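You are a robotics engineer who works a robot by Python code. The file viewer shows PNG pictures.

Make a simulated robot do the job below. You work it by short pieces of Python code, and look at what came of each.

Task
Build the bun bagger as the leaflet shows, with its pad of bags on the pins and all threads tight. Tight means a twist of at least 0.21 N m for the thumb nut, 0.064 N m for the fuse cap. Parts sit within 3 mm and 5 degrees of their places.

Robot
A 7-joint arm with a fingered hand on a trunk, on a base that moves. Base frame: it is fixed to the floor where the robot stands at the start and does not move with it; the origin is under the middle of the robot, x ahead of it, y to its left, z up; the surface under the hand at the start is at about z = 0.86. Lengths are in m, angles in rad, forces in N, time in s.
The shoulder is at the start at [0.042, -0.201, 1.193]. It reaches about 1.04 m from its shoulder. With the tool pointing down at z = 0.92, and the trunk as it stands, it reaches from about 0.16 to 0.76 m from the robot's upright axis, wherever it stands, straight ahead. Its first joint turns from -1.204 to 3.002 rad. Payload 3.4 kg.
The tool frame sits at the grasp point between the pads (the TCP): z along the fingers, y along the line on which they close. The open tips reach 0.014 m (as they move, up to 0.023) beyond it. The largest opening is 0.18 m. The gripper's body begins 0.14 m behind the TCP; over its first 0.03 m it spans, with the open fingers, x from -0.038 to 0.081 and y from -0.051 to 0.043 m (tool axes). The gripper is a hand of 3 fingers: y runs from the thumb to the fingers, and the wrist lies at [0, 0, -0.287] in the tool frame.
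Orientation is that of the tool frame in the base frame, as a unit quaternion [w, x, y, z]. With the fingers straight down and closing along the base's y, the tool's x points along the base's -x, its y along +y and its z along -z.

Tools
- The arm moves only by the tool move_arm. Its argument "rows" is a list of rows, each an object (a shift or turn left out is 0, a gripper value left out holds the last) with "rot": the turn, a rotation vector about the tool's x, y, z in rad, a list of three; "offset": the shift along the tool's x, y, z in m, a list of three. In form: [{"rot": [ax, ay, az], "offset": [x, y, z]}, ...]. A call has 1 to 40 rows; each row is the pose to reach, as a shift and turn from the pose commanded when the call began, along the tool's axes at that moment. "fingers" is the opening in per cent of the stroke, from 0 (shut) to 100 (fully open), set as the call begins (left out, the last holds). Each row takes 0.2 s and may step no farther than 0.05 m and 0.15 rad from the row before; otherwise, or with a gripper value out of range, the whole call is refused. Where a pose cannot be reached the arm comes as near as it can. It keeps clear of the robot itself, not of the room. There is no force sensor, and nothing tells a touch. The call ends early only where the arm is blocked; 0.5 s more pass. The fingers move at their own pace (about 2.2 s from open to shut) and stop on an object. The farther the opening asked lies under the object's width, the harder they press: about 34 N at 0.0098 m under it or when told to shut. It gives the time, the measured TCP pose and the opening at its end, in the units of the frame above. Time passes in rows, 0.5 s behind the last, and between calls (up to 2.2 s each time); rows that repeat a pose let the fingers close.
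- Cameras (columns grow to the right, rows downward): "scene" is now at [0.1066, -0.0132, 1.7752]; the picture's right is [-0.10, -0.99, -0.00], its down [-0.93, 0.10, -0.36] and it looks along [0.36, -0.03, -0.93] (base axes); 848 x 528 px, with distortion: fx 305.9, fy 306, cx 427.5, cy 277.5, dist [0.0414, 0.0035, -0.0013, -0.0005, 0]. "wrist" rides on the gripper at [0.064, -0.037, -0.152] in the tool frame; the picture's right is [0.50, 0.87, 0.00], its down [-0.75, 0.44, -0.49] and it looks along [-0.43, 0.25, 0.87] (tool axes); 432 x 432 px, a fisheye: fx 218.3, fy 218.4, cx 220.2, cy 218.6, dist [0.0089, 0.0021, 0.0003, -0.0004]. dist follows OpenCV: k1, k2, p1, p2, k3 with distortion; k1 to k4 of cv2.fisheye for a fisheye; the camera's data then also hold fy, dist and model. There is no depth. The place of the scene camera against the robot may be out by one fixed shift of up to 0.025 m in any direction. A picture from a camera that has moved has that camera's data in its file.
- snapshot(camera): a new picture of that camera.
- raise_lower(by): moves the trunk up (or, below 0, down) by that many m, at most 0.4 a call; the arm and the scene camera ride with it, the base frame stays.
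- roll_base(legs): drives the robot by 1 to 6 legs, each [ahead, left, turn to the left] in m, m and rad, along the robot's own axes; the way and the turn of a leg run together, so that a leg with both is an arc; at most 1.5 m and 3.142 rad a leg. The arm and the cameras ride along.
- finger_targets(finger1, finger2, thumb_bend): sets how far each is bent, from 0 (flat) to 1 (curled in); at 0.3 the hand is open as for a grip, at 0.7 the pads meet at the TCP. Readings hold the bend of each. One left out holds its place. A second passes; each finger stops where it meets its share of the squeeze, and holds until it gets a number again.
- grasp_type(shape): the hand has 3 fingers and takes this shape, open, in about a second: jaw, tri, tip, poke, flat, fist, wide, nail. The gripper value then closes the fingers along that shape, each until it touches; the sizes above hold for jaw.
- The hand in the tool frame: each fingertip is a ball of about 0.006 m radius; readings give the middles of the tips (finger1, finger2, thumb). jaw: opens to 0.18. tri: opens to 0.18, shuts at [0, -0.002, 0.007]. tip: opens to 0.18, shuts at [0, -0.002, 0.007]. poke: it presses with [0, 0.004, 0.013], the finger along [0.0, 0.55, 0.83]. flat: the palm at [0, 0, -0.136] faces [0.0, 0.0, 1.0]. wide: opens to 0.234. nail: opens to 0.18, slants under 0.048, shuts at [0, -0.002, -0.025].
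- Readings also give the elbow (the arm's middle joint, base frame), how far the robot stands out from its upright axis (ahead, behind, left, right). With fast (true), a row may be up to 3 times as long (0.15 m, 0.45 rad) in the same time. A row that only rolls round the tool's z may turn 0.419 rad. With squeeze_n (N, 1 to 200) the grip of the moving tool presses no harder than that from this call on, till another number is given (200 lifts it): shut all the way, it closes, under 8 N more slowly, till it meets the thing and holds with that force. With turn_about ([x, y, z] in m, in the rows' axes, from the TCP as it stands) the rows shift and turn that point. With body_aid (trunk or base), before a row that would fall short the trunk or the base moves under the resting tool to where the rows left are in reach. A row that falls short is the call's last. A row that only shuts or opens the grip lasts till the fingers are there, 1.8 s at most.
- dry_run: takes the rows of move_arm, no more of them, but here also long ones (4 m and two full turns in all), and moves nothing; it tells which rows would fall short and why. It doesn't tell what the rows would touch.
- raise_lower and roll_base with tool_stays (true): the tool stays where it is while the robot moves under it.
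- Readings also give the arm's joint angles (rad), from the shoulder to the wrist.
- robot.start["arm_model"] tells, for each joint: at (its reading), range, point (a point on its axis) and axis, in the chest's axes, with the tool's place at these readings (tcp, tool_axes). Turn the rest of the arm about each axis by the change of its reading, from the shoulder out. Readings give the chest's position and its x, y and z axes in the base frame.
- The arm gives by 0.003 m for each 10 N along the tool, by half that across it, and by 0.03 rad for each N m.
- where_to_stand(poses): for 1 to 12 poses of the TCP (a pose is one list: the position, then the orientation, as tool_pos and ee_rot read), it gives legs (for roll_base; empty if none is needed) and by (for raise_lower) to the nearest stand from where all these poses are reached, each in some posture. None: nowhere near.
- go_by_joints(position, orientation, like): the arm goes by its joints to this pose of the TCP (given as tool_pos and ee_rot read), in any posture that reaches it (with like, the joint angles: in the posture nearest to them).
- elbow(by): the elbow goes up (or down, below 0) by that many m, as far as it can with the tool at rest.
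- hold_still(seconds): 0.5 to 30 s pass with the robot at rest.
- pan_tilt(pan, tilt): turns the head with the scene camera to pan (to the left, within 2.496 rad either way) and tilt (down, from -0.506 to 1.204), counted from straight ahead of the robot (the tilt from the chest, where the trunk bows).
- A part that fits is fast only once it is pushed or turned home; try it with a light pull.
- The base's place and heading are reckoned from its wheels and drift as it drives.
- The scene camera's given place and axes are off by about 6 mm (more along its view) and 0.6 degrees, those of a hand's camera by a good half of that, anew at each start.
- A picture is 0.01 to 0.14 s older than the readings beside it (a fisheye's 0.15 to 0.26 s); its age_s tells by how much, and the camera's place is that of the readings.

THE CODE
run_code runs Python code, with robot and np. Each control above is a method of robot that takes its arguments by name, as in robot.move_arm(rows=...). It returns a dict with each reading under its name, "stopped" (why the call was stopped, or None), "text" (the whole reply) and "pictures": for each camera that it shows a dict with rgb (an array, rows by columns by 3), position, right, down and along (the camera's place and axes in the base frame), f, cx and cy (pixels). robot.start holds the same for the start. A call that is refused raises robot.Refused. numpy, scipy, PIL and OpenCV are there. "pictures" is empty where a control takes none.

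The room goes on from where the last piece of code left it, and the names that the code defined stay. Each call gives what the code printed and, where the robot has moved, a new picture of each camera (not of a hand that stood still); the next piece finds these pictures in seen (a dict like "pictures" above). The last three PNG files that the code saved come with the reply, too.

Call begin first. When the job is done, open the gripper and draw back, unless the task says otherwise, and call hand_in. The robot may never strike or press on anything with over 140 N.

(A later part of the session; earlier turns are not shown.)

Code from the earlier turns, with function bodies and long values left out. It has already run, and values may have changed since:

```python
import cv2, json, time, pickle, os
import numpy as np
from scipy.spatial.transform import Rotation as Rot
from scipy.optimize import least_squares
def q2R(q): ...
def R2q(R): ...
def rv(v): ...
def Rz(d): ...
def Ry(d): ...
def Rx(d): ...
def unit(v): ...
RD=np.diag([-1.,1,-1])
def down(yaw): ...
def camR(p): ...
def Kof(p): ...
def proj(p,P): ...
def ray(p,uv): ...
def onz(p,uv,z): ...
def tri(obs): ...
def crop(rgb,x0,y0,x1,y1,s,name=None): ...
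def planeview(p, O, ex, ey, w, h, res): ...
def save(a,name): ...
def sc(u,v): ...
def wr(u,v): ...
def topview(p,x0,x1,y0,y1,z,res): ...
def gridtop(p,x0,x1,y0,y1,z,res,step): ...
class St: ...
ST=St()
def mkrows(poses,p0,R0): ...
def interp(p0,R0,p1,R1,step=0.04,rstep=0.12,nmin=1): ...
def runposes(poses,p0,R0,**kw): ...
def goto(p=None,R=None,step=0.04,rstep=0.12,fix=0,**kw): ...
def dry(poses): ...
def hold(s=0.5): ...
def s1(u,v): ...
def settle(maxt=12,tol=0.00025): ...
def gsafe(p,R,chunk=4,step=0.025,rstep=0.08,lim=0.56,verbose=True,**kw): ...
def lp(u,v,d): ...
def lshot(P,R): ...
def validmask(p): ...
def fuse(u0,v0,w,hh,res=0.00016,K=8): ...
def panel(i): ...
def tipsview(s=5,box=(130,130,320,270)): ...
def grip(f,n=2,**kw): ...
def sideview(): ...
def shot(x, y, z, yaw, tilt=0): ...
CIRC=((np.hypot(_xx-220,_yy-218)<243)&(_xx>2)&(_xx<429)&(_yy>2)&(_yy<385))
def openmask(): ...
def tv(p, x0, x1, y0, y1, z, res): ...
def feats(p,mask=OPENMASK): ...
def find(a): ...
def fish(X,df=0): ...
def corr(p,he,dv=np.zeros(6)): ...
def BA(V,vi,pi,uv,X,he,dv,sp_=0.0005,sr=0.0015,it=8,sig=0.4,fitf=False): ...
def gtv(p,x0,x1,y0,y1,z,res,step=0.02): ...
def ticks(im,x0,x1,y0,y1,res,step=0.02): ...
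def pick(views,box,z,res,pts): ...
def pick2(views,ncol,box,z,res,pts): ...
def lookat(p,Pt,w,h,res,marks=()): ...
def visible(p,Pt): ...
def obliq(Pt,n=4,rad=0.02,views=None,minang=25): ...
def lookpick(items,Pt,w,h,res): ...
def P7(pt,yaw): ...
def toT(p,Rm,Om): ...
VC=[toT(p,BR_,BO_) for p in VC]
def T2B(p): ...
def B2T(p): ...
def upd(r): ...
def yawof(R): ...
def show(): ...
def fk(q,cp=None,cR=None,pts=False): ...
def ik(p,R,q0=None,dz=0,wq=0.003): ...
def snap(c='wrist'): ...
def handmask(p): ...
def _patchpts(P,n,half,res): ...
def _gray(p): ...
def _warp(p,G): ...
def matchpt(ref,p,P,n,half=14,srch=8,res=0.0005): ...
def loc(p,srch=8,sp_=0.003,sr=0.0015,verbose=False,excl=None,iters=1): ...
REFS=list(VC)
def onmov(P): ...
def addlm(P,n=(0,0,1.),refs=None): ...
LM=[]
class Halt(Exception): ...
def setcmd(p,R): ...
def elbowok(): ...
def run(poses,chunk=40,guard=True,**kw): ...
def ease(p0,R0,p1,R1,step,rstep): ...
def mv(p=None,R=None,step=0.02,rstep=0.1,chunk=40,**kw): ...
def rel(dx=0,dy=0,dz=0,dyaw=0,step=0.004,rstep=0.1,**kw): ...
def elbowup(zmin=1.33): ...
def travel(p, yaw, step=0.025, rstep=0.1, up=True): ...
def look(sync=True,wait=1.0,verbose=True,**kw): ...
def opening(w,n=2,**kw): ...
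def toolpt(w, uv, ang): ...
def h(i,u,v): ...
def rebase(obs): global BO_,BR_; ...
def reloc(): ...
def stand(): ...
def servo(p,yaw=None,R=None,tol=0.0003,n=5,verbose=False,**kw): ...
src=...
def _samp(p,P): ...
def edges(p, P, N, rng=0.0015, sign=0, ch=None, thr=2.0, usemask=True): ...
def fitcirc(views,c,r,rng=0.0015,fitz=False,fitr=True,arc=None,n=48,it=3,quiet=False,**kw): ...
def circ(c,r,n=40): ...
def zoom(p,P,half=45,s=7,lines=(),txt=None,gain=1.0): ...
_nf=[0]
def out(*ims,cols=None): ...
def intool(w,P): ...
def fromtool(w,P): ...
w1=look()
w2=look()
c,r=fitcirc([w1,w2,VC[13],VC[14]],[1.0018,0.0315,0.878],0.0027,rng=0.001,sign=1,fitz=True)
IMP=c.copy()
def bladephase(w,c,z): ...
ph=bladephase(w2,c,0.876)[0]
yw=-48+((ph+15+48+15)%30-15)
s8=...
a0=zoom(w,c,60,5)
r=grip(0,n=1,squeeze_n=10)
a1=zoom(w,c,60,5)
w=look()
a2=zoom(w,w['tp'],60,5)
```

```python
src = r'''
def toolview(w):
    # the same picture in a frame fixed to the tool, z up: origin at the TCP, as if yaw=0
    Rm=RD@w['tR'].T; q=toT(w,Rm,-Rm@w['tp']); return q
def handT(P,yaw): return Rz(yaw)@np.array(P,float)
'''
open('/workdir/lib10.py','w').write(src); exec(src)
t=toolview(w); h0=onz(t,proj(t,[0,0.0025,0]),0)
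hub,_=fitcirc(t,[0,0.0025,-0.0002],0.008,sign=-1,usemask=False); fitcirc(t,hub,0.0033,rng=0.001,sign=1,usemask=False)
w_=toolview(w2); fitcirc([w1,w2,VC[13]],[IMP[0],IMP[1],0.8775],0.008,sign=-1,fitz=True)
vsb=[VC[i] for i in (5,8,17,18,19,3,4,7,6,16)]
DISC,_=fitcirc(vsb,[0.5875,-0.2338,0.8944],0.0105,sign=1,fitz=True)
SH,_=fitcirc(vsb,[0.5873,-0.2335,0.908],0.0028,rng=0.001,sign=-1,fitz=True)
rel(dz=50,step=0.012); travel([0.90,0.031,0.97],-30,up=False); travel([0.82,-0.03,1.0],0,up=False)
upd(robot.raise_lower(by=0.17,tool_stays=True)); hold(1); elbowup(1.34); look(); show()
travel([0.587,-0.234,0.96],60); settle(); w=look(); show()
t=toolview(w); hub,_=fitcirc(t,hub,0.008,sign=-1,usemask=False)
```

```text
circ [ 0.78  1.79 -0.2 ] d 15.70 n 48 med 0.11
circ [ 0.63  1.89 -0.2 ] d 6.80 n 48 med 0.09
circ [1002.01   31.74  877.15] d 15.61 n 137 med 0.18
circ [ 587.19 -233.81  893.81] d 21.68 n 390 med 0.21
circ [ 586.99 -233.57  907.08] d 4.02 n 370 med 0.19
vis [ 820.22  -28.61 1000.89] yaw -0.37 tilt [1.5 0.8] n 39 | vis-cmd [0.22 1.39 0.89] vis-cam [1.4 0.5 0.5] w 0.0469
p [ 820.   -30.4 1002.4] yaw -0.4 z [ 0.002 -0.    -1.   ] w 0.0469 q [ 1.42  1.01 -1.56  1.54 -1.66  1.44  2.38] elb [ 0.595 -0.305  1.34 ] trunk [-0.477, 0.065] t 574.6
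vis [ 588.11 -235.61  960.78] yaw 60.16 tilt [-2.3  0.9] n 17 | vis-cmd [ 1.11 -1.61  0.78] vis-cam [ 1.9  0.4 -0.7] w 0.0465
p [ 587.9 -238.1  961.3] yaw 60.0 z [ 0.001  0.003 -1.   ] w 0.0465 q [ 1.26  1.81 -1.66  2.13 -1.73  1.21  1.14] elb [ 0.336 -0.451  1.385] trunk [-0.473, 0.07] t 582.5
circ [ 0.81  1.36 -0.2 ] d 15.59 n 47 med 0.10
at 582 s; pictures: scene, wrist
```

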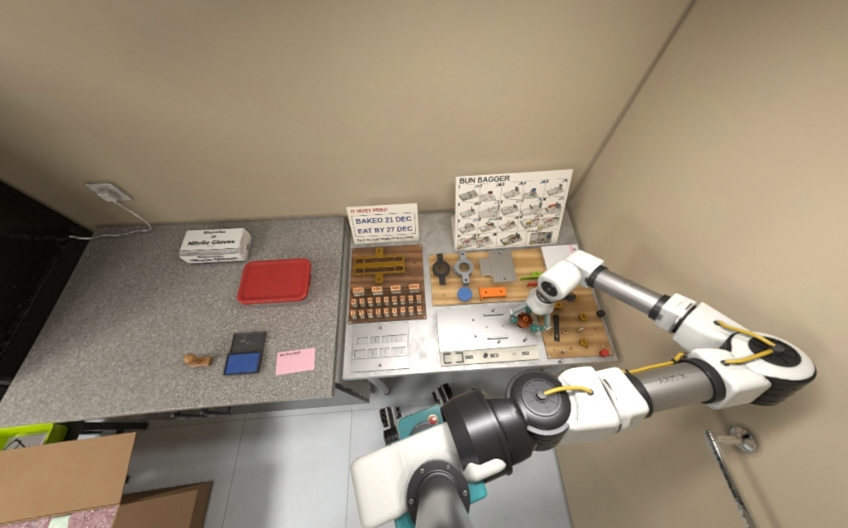

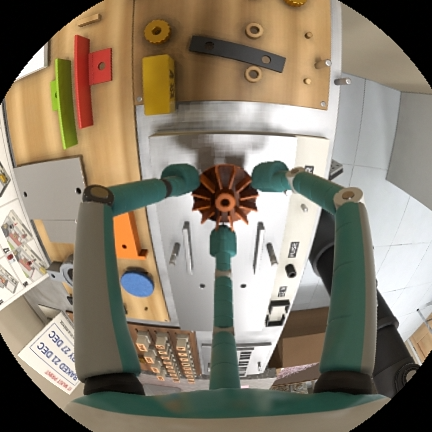

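```python
SH=np.array([0.5871,-0.2337,0.907]); yw=60
def tgt(P,off,yaw,z): o=Rz(yaw)@np.array([off[0],off[1],0]); return np.array([P[0]-o[0],P[1]-o[1],z])
mv(tgt(SH,hub,yw,0.930),yw,step=0.008); w=look(); hub,_=fitcirc(toolview(w),hub,0.0078,sign=-1,usemask=False)
w=servo(tgt(SH,hub,yw,0.9275),yw); ims=[zoom(w,w['tp'],40,6)]
for dz in (3,2,3,4):
    rel(dz=-dz,step=0.002); w=look(sync=False); h2,_=fitcirc(toolview(w),hub,0.0078,sign=-1,usemask=False)
    if w['tp'][2]-ST.cp_[2]>0.0015 or np.linalg.norm(h2-hub)>0.001: print('contact?'); break
ims.append(zoom(w,w['tp'],40,6)); out(*ims)
```

```text
vis [ 588.75 -234.84  929.74] yaw 60.17 tilt [-0.1  2.8] n 13 | vis-cmd [ 0.87  0.24 -0.26] vis-cam [ 0.8  0.7 -1.9] w 0.0466
circ [ 0.65  1.24 -0.2 ] d 15.08 n 48 med 0.15
servo 1 err [-0.14 -0.15  0.05] ang 0.0039 n 11
vis [ 588.17 -233.93  924.58] yaw 60.22 tilt [-3.   1.1] n 12 | vis-cmd [0.18 0.8  0.13] vis-cam [ 3.2  1.1 -0.2] w 0.0466
circ [ 0.8   1.08 -0.2 ] d 15.15 n 47 med 0.11
vis [ 587.79 -234.34  923.75] yaw 60.23 tilt [0.3 1.6] n 13 | vis-cmd [-0.2   0.39  1.31] vis-cam [ 1.4  1.1 -0.9] w 0.0467
circ [ 1.04  1.12 -0.2 ] d 15.34 n 46 med 0.12
vis [ 587.75 -234.69  919.15] yaw 60.19 tilt [-1.5  3.2] n 12 | vis-cmd [-0.24  0.04 -0.3 ] vis-cam [ 1.3  0.3 -1.1] w 0.0467
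circ [ 0.81  0.93 -0.2 ] d 15.28 n 46 med 0.10
vis [ 587.98 -234.37  915.26] yaw 60.18 tilt [-2.2  1.5] n 10 | vis-cmd [-0.    0.36 -0.19] vis-cam [ 0.7  0.4 -2. ] w 0.0467
circ [ 0.79  1.07 -0.2 ] d 15.32 n 46 med 0.10
at 594 s; pictures: scene, wrist, o4.png
```

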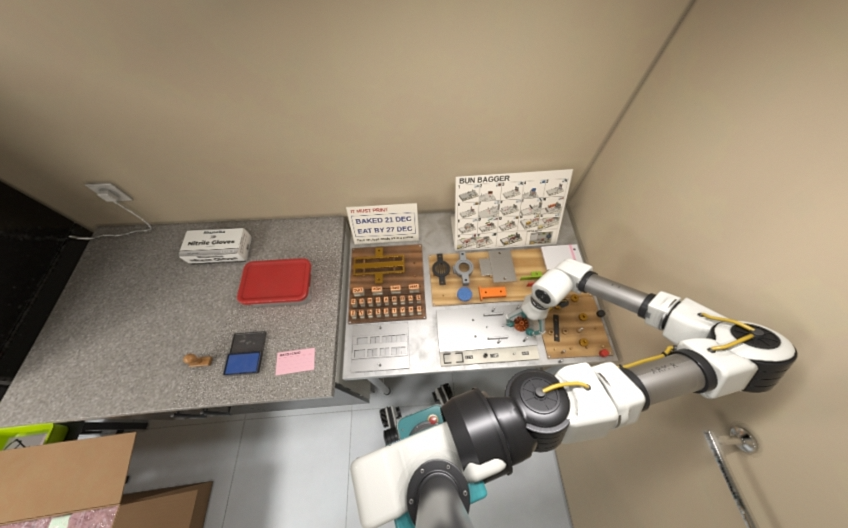

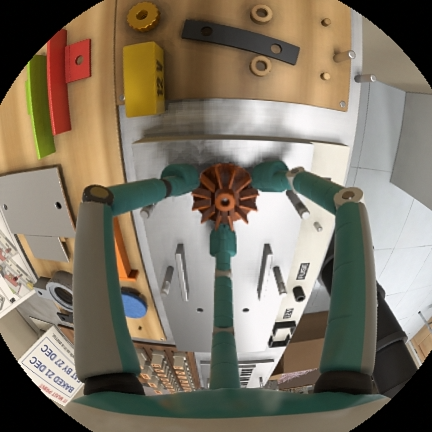

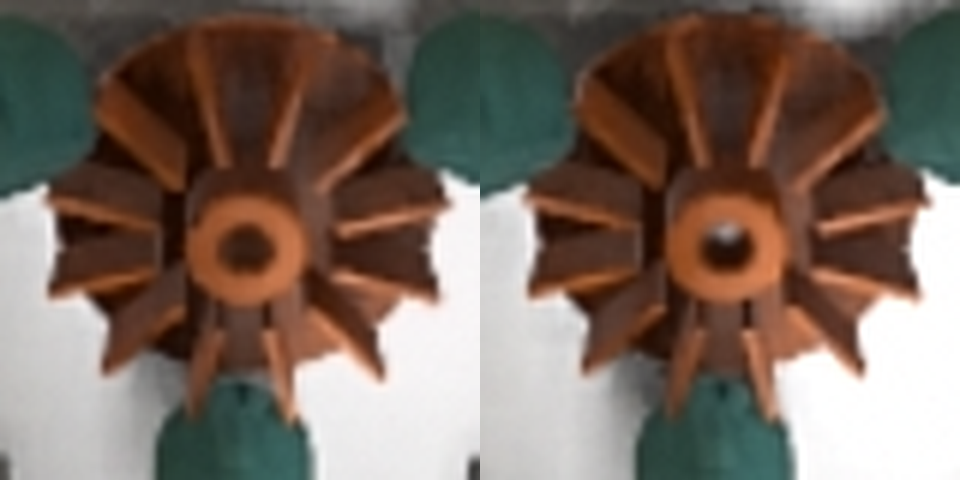

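```python
for dz in (2,2,2,2,2):
    rel(dz=-dz,step=0.002); w=look(sync=False); h2,_=fitcirc(toolview(w),hub,0.0078,sign=-1,usemask=False); print(ST.tips[:,2],(ST.p*1000).round(1))
    if w['tp'][2]-ST.cp_[2]>0.003 or np.linalg.norm(h2-hub)>0.0015: print('contact?'); break
out(zoom(w,w['tp'],50,7))
```

```text
vis [ 587.62 -234.52  913.06] yaw 60.15 tilt [-0.9  2.3] n 11 | vis-cmd [-0.36  0.21 -0.39] vis-cam [ 2.2  0.2 -1.8] w 0.0471
circ [ 0.79  0.96 -0.2 ] d 15.23 n 46 med 0.14
[0.0062 0.006  0.0072] [ 586.3 -237.6  914.2]
vis [ 587.87 -234.59  911.92] yaw 60.19 tilt [-1.9  1.6] n 10 | vis-cmd [-0.11  0.14  0.48] vis-cam [ 1.   1.  -1.8] w 0.047
circ [ 0.8   1.11 -0.2 ] d 15.34 n 46 med 0.10
[0.0067 0.006  0.0066] [ 587.6 -236.5  912.1]
vis [ 587.78 -234.26  911.55] yaw 60.17 tilt [ 0.4 -0.3] n 11 | vis-cmd [-0.2   0.47  2.1 ] vis-cam [ 1.8  0.9 -1. ] w 0.0471
circ [ 0.93  1.12 -0.2 ] d 15.41 n 46 med 0.09
[0.0067 0.006  0.0066] [ 587.4 -236.2  911.6]
vis [ 587.48 -234.42  911.01] yaw 60.11 tilt [1.  2.1] n 9 | vis-cmd [-0.51  0.31  3.56] vis-cam [ 1.8  0.2 -1.4] w 0.0478
circ [ 1.09  0.95 -0.2 ] d 15.52 n 47 med 0.14
[0.0066 0.006  0.0069] [ 586.8 -236.7  912.3]
contact?
at 600 s; pictures: scene, wrist, o5.png
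```

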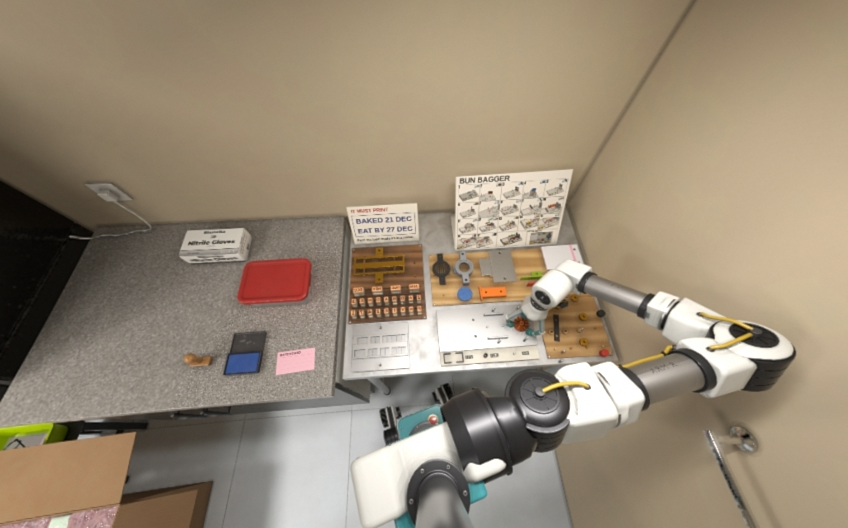

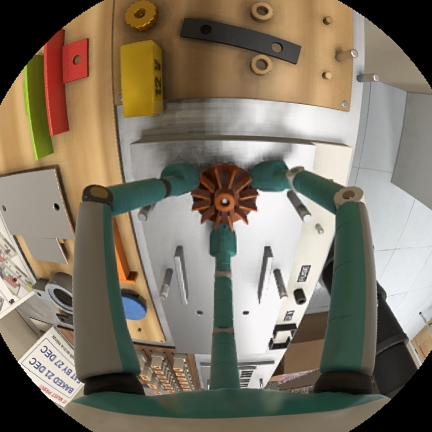

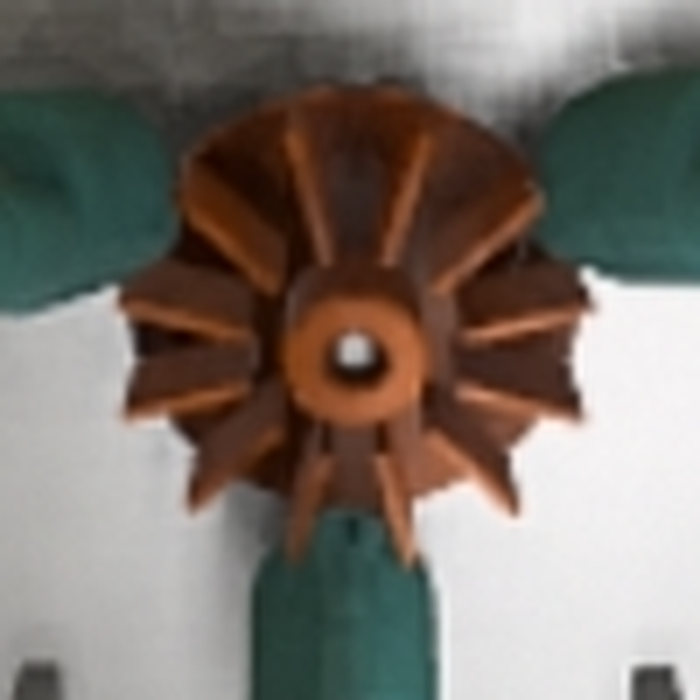

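```python
for dz in (3.5,1.5,1.5):
    rel(dz=dz,step=0.002); w=look(sync=False); h2,_=fitcirc(toolview(w),hub,0.0078,sign=-1,usemask=False)
out(zoom(w,w['tp'],50,7))
```

```text
vis [ 587.35 -234.36  911.66] yaw 60.21 tilt [0.6 1.2] n 10 | vis-cmd [-0.64  0.37  0.71] vis-cam [ 1.8  1.8 -1.1] w 0.0491
circ [ 1.22  0.93 -0.2 ] d 15.30 n 48 med 0.16
vis [ 587.64 -234.75  912.26] yaw 60.22 tilt [-2.   2.3] n 12 | vis-cmd [-0.34 -0.02 -0.19] vis-cam [ 1.4  1.1 -1. ] w 0.0488
circ [ 1.1   0.94 -0.2 ] d 15.33 n 47 med 0.16
vis [ 587.58 -234.82  912.56] yaw 60.19 tilt [-2.1  3.1] n 11 | vis-cmd [-0.41 -0.09 -1.39] vis-cam [ 1.5  1.1 -0.9] w 0.0486
circ [ 1.11  0.82 -0.2 ] d 15.44 n 48 med 0.21
at 605 s; pictures: scene, wrist, o6.png
```

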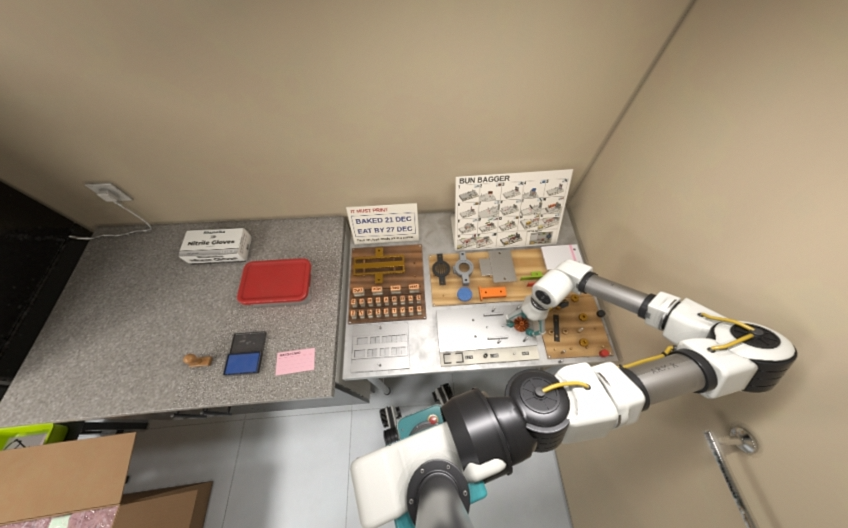

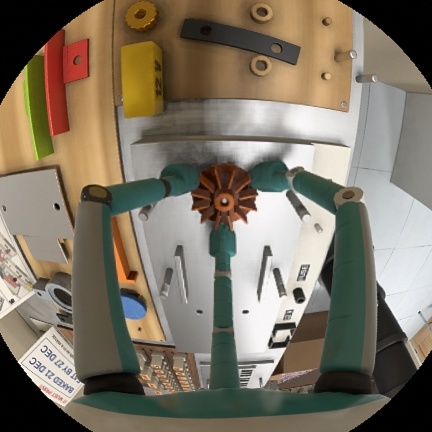

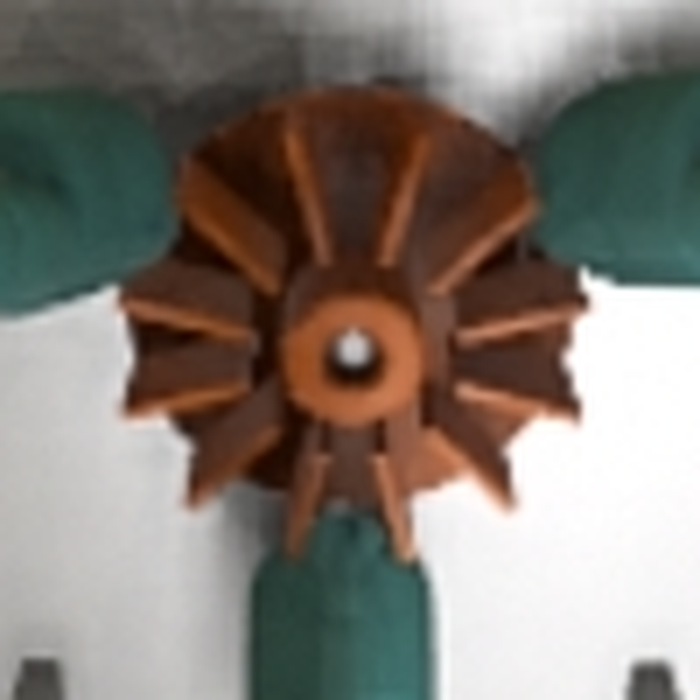

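```python
rel(dz=-5,step=0.002); hold(0.5); rel(dz=3,step=0.002); opening(0.066,n=1); hold(1); rel(dz=45,step=0.01); w=look()
ci,_=fitcirc(w,[0.5871,-0.2337,0.9113],0.0078,sign=-1)
REFS.append(w); NEW=[w]
vsb=[VC[i] for i in (5,8,17,18,19,3,4,7,6,16,9,20)]
def stud(c,r=0.0036):
    return fitcirc(vsb,c,r,rng=0.001,fitz=True)
ST_FR=stud([0.6452,-0.2337,0.9335]); ST_NR=stud([0.5292,-0.234,0.933]); ST_FM=stud([0.6451,-0.1437,0.928]); ST_NM=stud([0.529,-0.1438,0.928])
ims=[]
for c_,r_ in (ST_FR,ST_NR,ST_FM,ST_NM):
    for p in (w,VC[5],VC[17],VC[8]):
        ims.append(zoom(p,c_-[0,0,0.012],22,8,[circ(c_,r_),circ([c_[0],c_[1],0.8925],0.004)]))
out(*ims,cols=4)
```

```text
vis [ 587.11 -234.46  956.73] yaw 60.20 tilt [-1.7  3.3] n 14 | vis-cmd [-0.87  0.27 -0.22] vis-cam [ 2.   0.6 -1.3] w 0.0662
circ [ 587.43 -233.54  911.3 ] d 15.24 n 48 med 0.12
circ [ 645.42 -233.68  933.85] d 8.00 n 397 med 0.23
circ [ 529.18 -234.17  931.59] d 8.25 n 372 med 0.20
circ [ 645.7  -143.75  927.12] d 6.86 n 358 med 0.26
circ [ 528.87 -144.14  927.68] d 8.40 n 379 med 0.22
at 612 s; pictures: scene, wrist, o7.png
```

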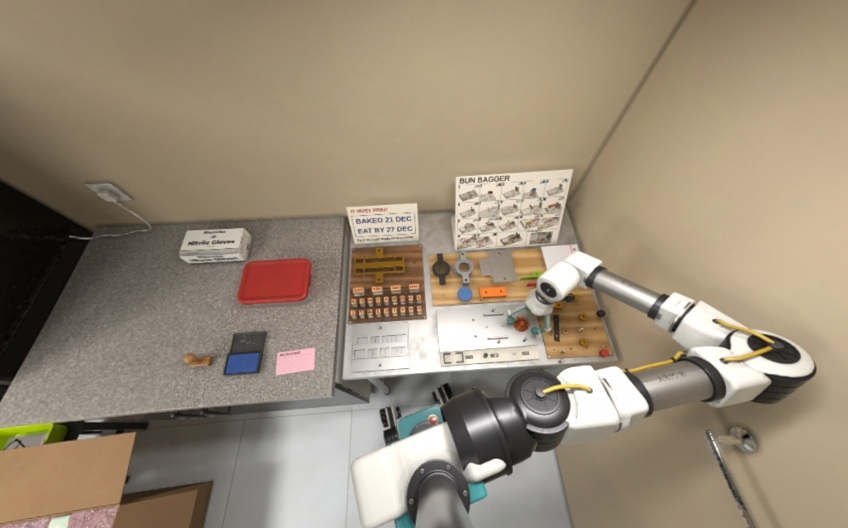

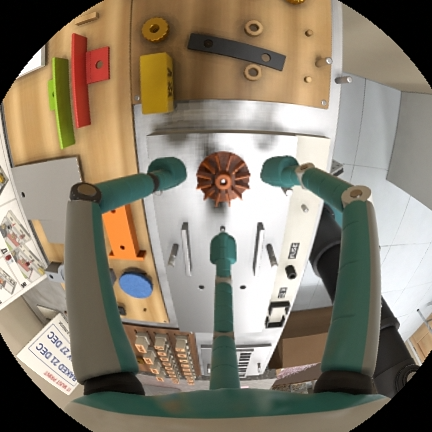

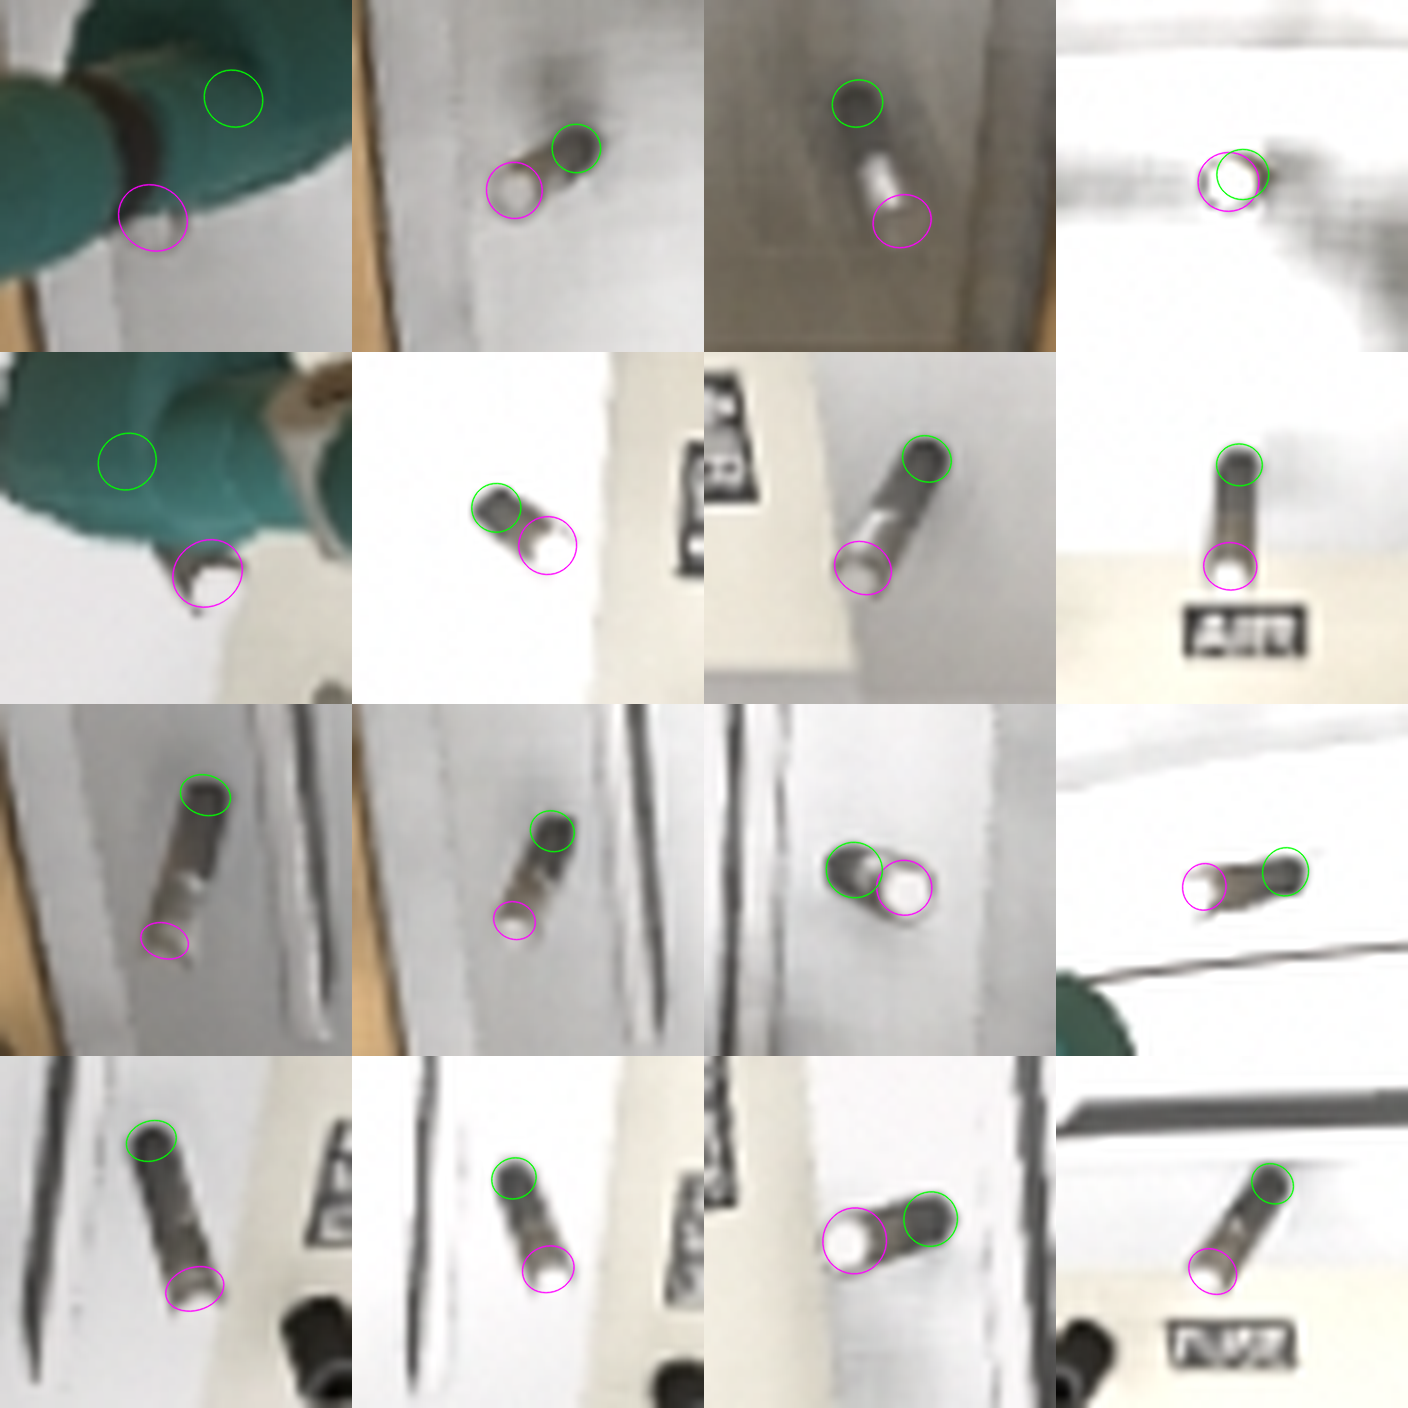

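```python
STUD=dict(FR=np.array([0.6452,-0.2337,0.933]),NR=np.array([0.5292,-0.2339,0.933]),FM=np.array([0.6452,-0.1437,0.928]),NM=np.array([0.5292,-0.1439,0.928]))
LM=[L for L in LM if np.linalg.norm(L['P'][:2]-SH[:2])>0.04 and not any(np.linalg.norm(L['P'][:2]-s[:2])<0.015 for s in STUD.values())]
travel([0.62,-0.22,0.99],90); opening(0.081); travel([0.8344,-0.0634,0.96],240); w1=look()
mv([0.8344,-0.0634,0.925],240,step=0.01); w2=look(); show()
vs=[w1,w2,VC[24],VC[12],VC[0]]
hF,_=fitcirc(vs,[0.8923,-0.0638,0.897],0.0048,rng=0.001,sign=1,fitz=True); hN,_=fitcirc(vs,[0.7765,-0.0631,0.897],0.0048,rng=0.001,sign=1,fitz=True)
hc=(hF+hN)/2; print(hc,np.linalg.norm(hF-hN),np.degrees(np.arctan2(*(hF-hN)[1::-1])))
out(zoom(w2,hc,100,6,[circ(hF,.0048),circ(hN,.0048),circ(hc,0.0355),circ(hc,0.029)]+[circ(fromtool(w2,t)*[1,1,0]+[0,0,0.89],0.006) for t in ST.tips]))
```

```text
vis [835.61 -63.01 960.11] yaw -120.11 tilt [ 2.  -2.4] n 26 | vis-cmd [1.21 0.39 0.11] vis-cam [ 0.   1.7 -1.6] w 0.0801
vis [834.56 -64.85 925.44] yaw -120.18 tilt [ 1.9 -1.4] n 18 | vis-cmd [ 0.16 -1.45  0.44] vis-cam [ 1.   1.1 -0.8] w 0.0801
p [833.7 -66.1 926. ] yaw -120.2 z [ 0.001 -0.002 -1.   ] w 0.0801 q [ 1.31  1.02 -1.57  1.43 -1.69  1.32 -1.92] elb [ 0.586 -0.309  1.307] trunk [-0.473, 0.07] t 626.4
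circ [892.06 -64.03 898.11] d 9.56 n 144 med 0.11
circ [776.38 -63.44 896.41] d 9.48 n 144 med 0.11
[ 0.8342 -0.0637  0.8973] 0.11568774651371891 -0.2927334033230389
at 626 s; pictures: scene, wrist, o8.png
```

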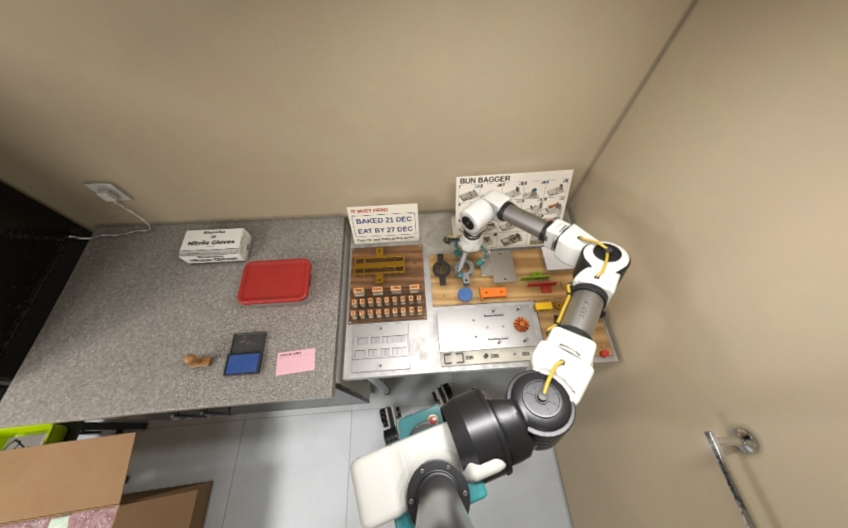

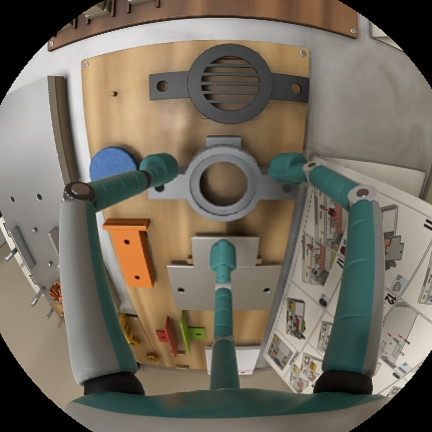

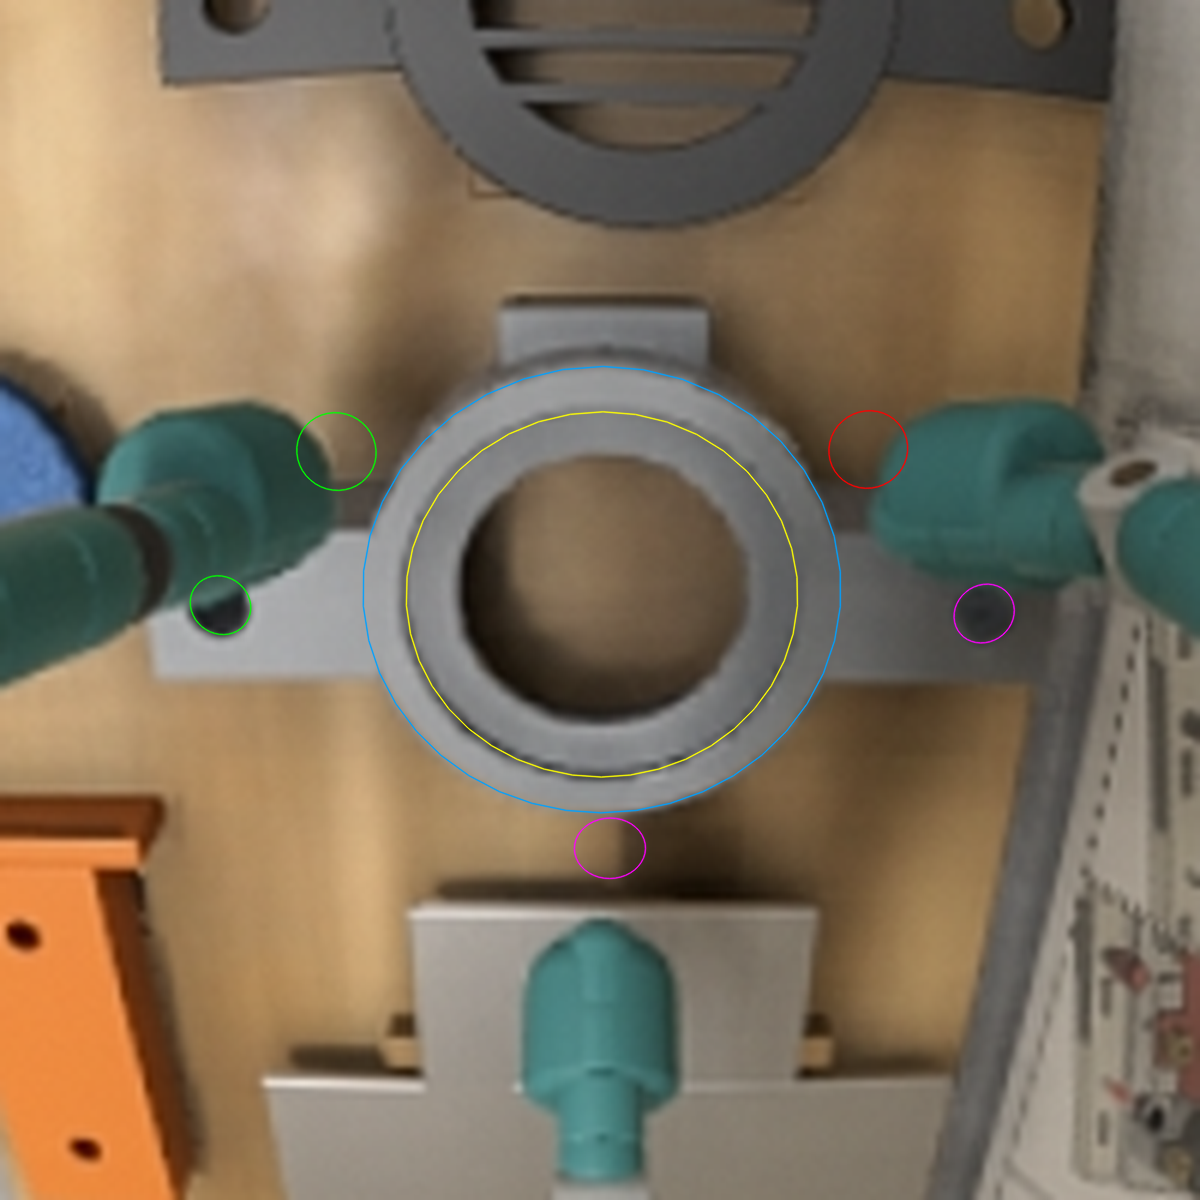

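```python
hc[2]=0.8972; yw=240-0.3
w=servo([hc[0],hc[1],0.914],yw,tol=0.0005,n=2)
mv([hc[0],hc[1],0.8955],step=0.005); w=look(); zg=w['tp'][2]
grip(0,n=1,squeeze_n=15); hold(1.5); print(ST.w,ST.tips); w=look(sync=False)
rel(dz=20); w=look()
def holes2(w,a,b,r,**kw):
    t=toolview(w); a,_=fitcirc(t,a,r,rng=0.0025,sign=1,**kw); b,_=fitcirc(t,b,r,rng=0.0025,sign=1,**kw)
    print('mid',((a+b)*500).round(2),'len %.2f'%(np.linalg.norm(a-b)*1000),'ang %.2f'%np.degrees(np.arctan2(*(a-b)[1::-1]))); return a,b
zo=hc[2]-zg; a=Rz(-240)@[0.058,0,zo]; b=Rz(-240)@[-0.058,0,zo]
a,b=holes2(w,a,b,0.0048,usemask=False); t=toolview(w)
out(zoom(t,(a+b)/2,100,6,[circ(a,.0048),circ(b,.0048),circ((a+b)/2,0.0355),circ((a+b)/2,0.029)]))
```

```text
servo 2 err [-0.19 -0.7   0.59] ang 0.0042 n 18
vis [834.04 -63.86 896.29] yaw -120.16 tilt [ 0.1 -2.9] n 11 | vis-cmd [-0.18 -0.12  0.79] vis-cam [ 1.3  1.1 -1.1] w 0.0801
0.0652 [[ 0.0341  0.0209  0.0071]
 [-0.0337  0.0185  0.0072]
 [ 0.0006 -0.0358  0.0061]]
vis [834.03 -63.94 896.25] yaw -120.17 tilt [ 0.5 -3.4] n 12 | vis-cmd [-0.01 -0.08 -0.05] vis-cam [ 1.2  1.1 -1. ] w 0.0638
vis [833.41 -63.97 916.15] yaw -120.14 tilt [ 0.9 -2.3] n 18 | vis-cmd [-0.63 -0.11 -0.14] vis-cam [ 1.3  0.2 -0.7] w 0.0628
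circ [-30.55  51.18   0.91] d 9.36 n 48 med 0.09
circ [ 31.99 -46.39   0.91] d 9.64 n 48 med 0.09
mid [0.72 2.39 0.91] len 115.89 ang 122.66
at 639 s; pictures: scene, wrist, o9.png
```

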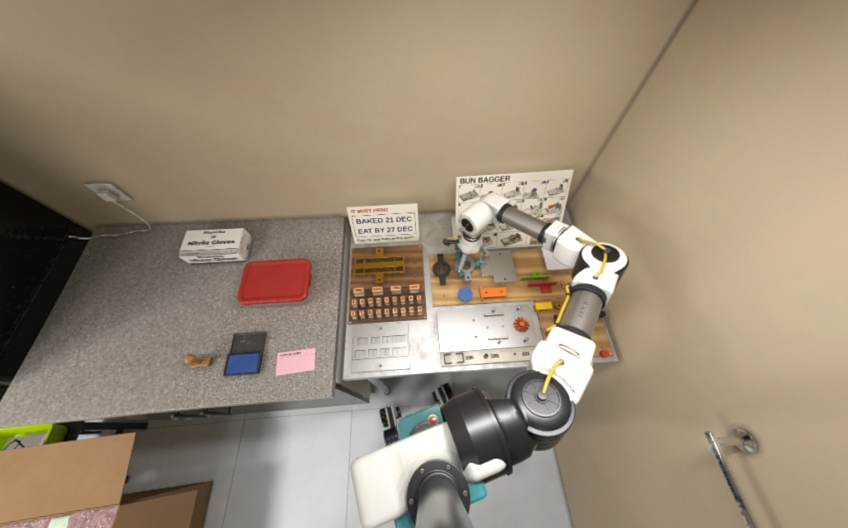

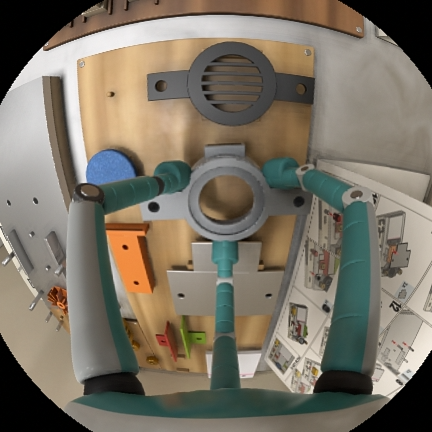

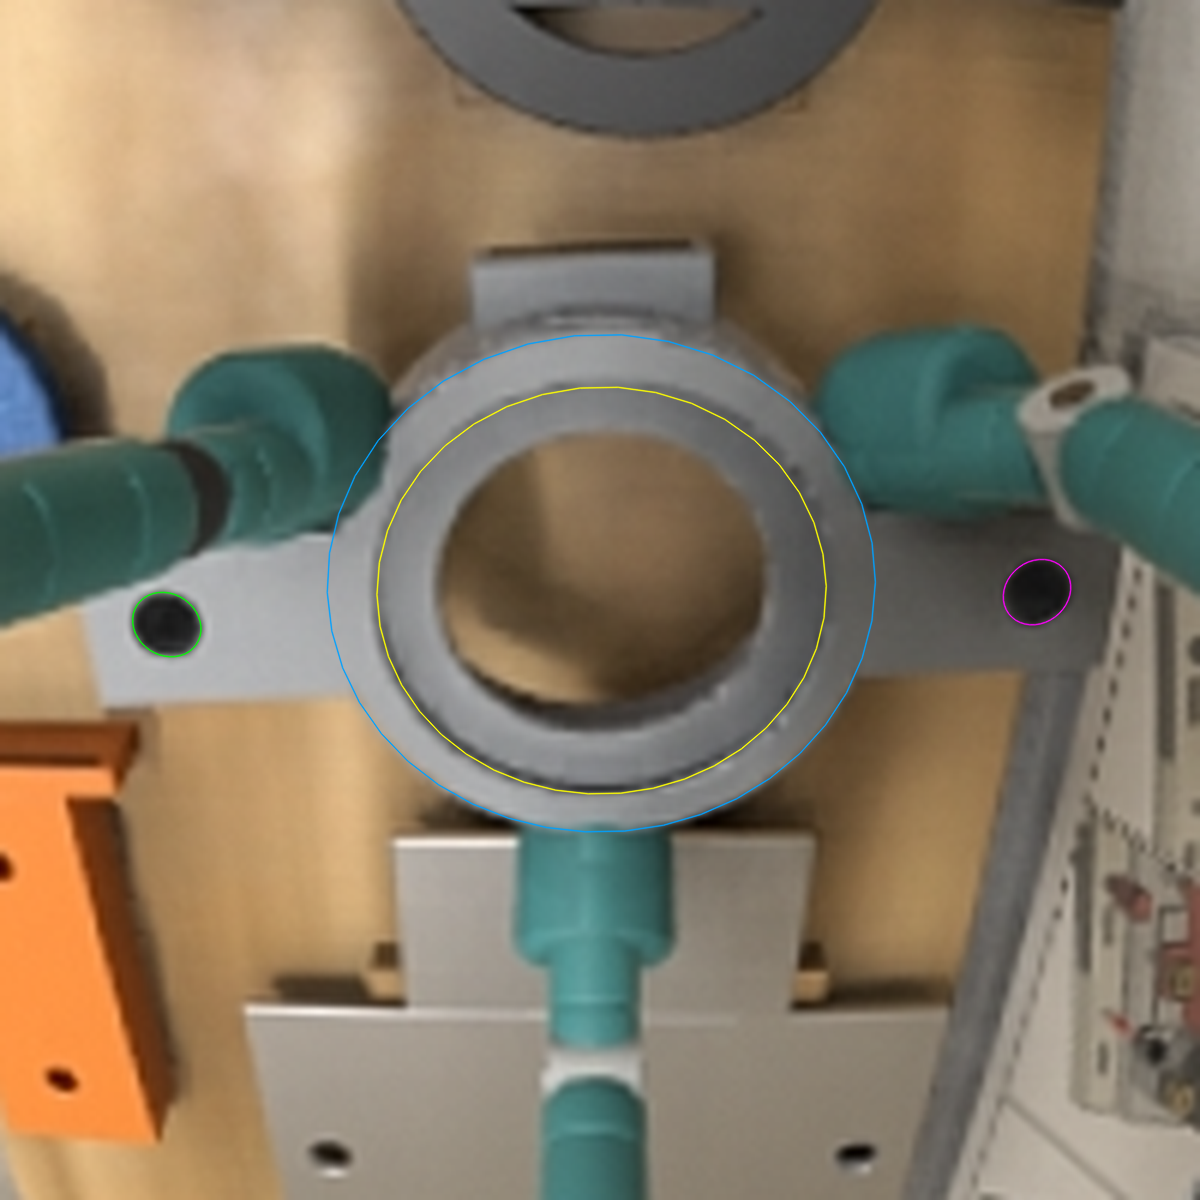

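```python
src = r'''
def mcirc(c,r,n=24,arc=None):
    a=np.linspace(0,2*np.pi,n,endpoint=False) if arc is None else np.radians(np.linspace(arc[0],arc[1],n)); N=np.c_[np.cos(a),np.sin(a),0*a]
    return np.array(c,float)/1000+r/1000*N,N
def mline(a,b,n=10):
    a=np.array(a,float)/1000; b=np.array(b,float)/1000; d=unit(b-a); return a+(b-a)*np.linspace(0,1,n)[:,None],np.tile(np.cross(d,[0,0,1.]),(n,1))
def model(*parts): return np.vstack([p[0] for p in parts]),np.vstack([p[1] for p in parts])
def tealmask(p):
    a=np.asarray(p['rgb']).astype(int); teal=(a[...,1]-a[...,0]>14)&(a[...,2]-a[...,0]>9)&(a[...,1]>a[...,2]-6)
    q=dict(p); q.pop('g',None); q['mask']=CIRC&(cv2.dilate(teal.astype(np.uint8),np.ones((3,3),np.uint8))==0); return q
def fitpose(views,M,t,R,rng=0.003,st=0.05,sz=0.005,it=4,quiet=False,thr=2.0):
    if isinstance(views,dict): views=[views]
    views=[tealmask(v) for v in views]; t0=np.array(t,float); R0=R.copy(); x=np.zeros(6)
    for k in range(it):
        Rr=rv(x[:3])@R0; tt=t0+x[3:]; P=M[0]@Rr.T+tt; N=M[1]@Rr.T; ob=[]
        for v in views:
            d,s=edges(v,P,N,max(0.001,rng*0.55**k),thr=thr); ok=s>0
            if ok.sum()<3: continue
            U=proj(v,P+d[:,None]*N); Tn=proj(v,P+d[:,None]*N+1e-4*np.cross(N,[0,0,1.]))-U; Tn/=np.linalg.norm(Tn,axis=1)[:,None]
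            ob.append((v,ok,U[ok],np.c_[-Tn[:,1],Tn[:,0]][ok]))
        def f(x):
            P=M[0]@(rv(x[:3])@R0).T+t0+x[3:]
            return np.concatenate([((proj(v,P[ok])-U)*n).sum(1) for v,ok,U,n in ob])
        w=np.ones(len(f(x)))
        for j in range(4):
            s=least_squares(lambda x:np.r_[f(x)*w/0.4,x[:2]/st,x[5]/sz],x,x_scale=1e-3); x=s.x; e=f(x); w=1/np.sqrt(1+(e/0.3)**2)
    Rr=rv(x[:3])@R0; tt=t0+x[3:]; sd=np.sqrt(np.diag(np.linalg.inv(s.jac.T@s.jac)))
    if not quiet: print('pose',(tt*1000).round(2),'yaw %.2f'%np.degrees(np.arctan2(Rr[1,0],Rr[0,0])),'lean(deg)',np.degrees(Rr[:2,2]).round(2),'n',len(e),'med %.2f'%np.median(np.abs(e)),'sd',np.degrees(sd[:3]).round(2),(sd[3:]*1000).round(2))
    return tt,Rr
def tune(views,M,t,R,rng=0.0012):
    # shift each model edge point to where the edge is seen with the part at a known pose; drop unseen ones
    if isinstance(views,dict): views=[views]
    P=M[0]@R.T+t; N=M[1]@R.T; D=[]
    for v in views:
        d,s=edges(tealmask(v),P,N,rng); D.append(np.where(s>0,d,np.nan))
    D=np.array(D); ok=np.isfinite(D).any(0); d=np.nanmedian(D[:,ok],0)
    return M[0][ok]+d[:,None]*M[1][ok],M[1][ok]
def drawpts(p,P,C,half=90,s=6):
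    u,v=np.round(proj(p,np.array(C,float))).astype(int); im=crop(p,u-half,v-half,u+half,v+half,s).copy()
    for q in (proj(p,P)+.5-[u-half,v-half])*s-.5: cv2.circle(im,tuple(np.round(q).astype(int).tolist()),1,(255,0,255),-1)
    return im
def toolfor(P,Rp,th,Rh):
    # tool pose that puts a part (pose th,Rh in the tool view frame) at P,Rp
    Rv=Rp@Rh.T; return np.array(P,float)-Rv@th,Rv@RD
def partat(w,th,Rh): Rv=w['tR']@RD; return w['tp']+Rv@th,Rv@Rh
def pshow(t,R,s='part'): print(s,(t*1000).round(2),'yaw %.2f'%np.degrees(np.arctan2(R[1,0],R[0,0])),'lean',np.degrees(R[:2,2]).round(2))
def servoR(p,R,tol=0.0003,n=4,atol=0.004,**kw):
    p=np.array(p,float)
    for i in range(n+1):
        w=look(verbose=False,wait=0.8,**kw); e=p-w['tp']; a=Rot.from_matrix(R@w['tR'].T).as_rotvec()
        okr=abs(a[2])<atol and np.linalg.norm(a[:2])<0.011
        if (np.linalg.norm(e[:2])<tol and abs(e[2])<0.001 and okr) or i==n or w['nl']<3: break
        mv(w['tp']+e*(1 if i==0 else 0.8),ST.cR_ if okr else rv(a*(1 if i==0 else 0.7))@w['tR'],step=0.004)
    print('servo',i,'err',(e*1000).round(2),'ang',(a*1000).round(1),'n',w['nl'])
    return w
'''
open('/workdir/lib11.py','w').write(src); exec(src)
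MH=model(mcirc([58,0,0],4.8,16),mcirc([-58,0,0],4.8,16),mcirc([0,0,0],35.5,14,(215,325)),mcirc([0,0,0],35.5,14,(45,135)),mcirc([0,0,-6],23,36),mline([38,-12,0],[68,-12,0],6),mline([-68,-12,0],[-38,-12,0],6),mline([70,-10,0],[70,10,0],5),mline([-70,10,0],[-70,-10,0],5))
fitcirc([w1,w2,VC[24],VC[12],VC[0]],[hc[0],hc[1],0.891],0.023,rng=0.002,sign=1,fitz=True)
MH=tune([w1,w2],MH,hc,Rz(-0.29)); fitpose(w2,MH,hc,Rz(-0.29))
th,Rh=fitpose(toolview(w),MH,(a+b)/2,Rz(122.66),rng=0.0015)
travel([0.80,-0.09,0.99],240); travel([0.5872,-0.2338,0.985],237.4); settle(); w=look(); th,Rh=fitpose(toolview(w),MH,th,Rh,rng=0.0015)
out(drawpts(toolview(w),MH[0]@Rh.T+th,th,100,5))
```

```text
circ [834.37 -63.71 892.6 ] d 43.67 n 240 med 0.18
pose [834.36 -63.9  897.06] yaw -0.46 lean(deg) [0.35 0.34] n 90 med 0.12 sd [0.51 0.49 0.23] [0.14 0.12 0.32]
pose [0.99 2.68 0.3 ] yaw 122.24 lean(deg) [-1.19  0.41] n 83 med 0.30 sd [0.44 0.48 0.25] [0.16 0.13 0.28]
vis [ 586.79 -233.61  984.81] yaw -122.35 tilt [-0.4  1.6] n 13 | vis-cmd [-0.41  0.19 -0.19] vis-cam [ 1.5  1.8 -0.9] w 0.061
pose [0.96 2.66 1.48] yaw 121.30 lean(deg) [-0.24  1.18] n 83 med 0.33 sd [0.45 0.48 0.25] [0.15 0.13 0.29]
at 647 s; pictures: scene, wrist, o10.png
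```

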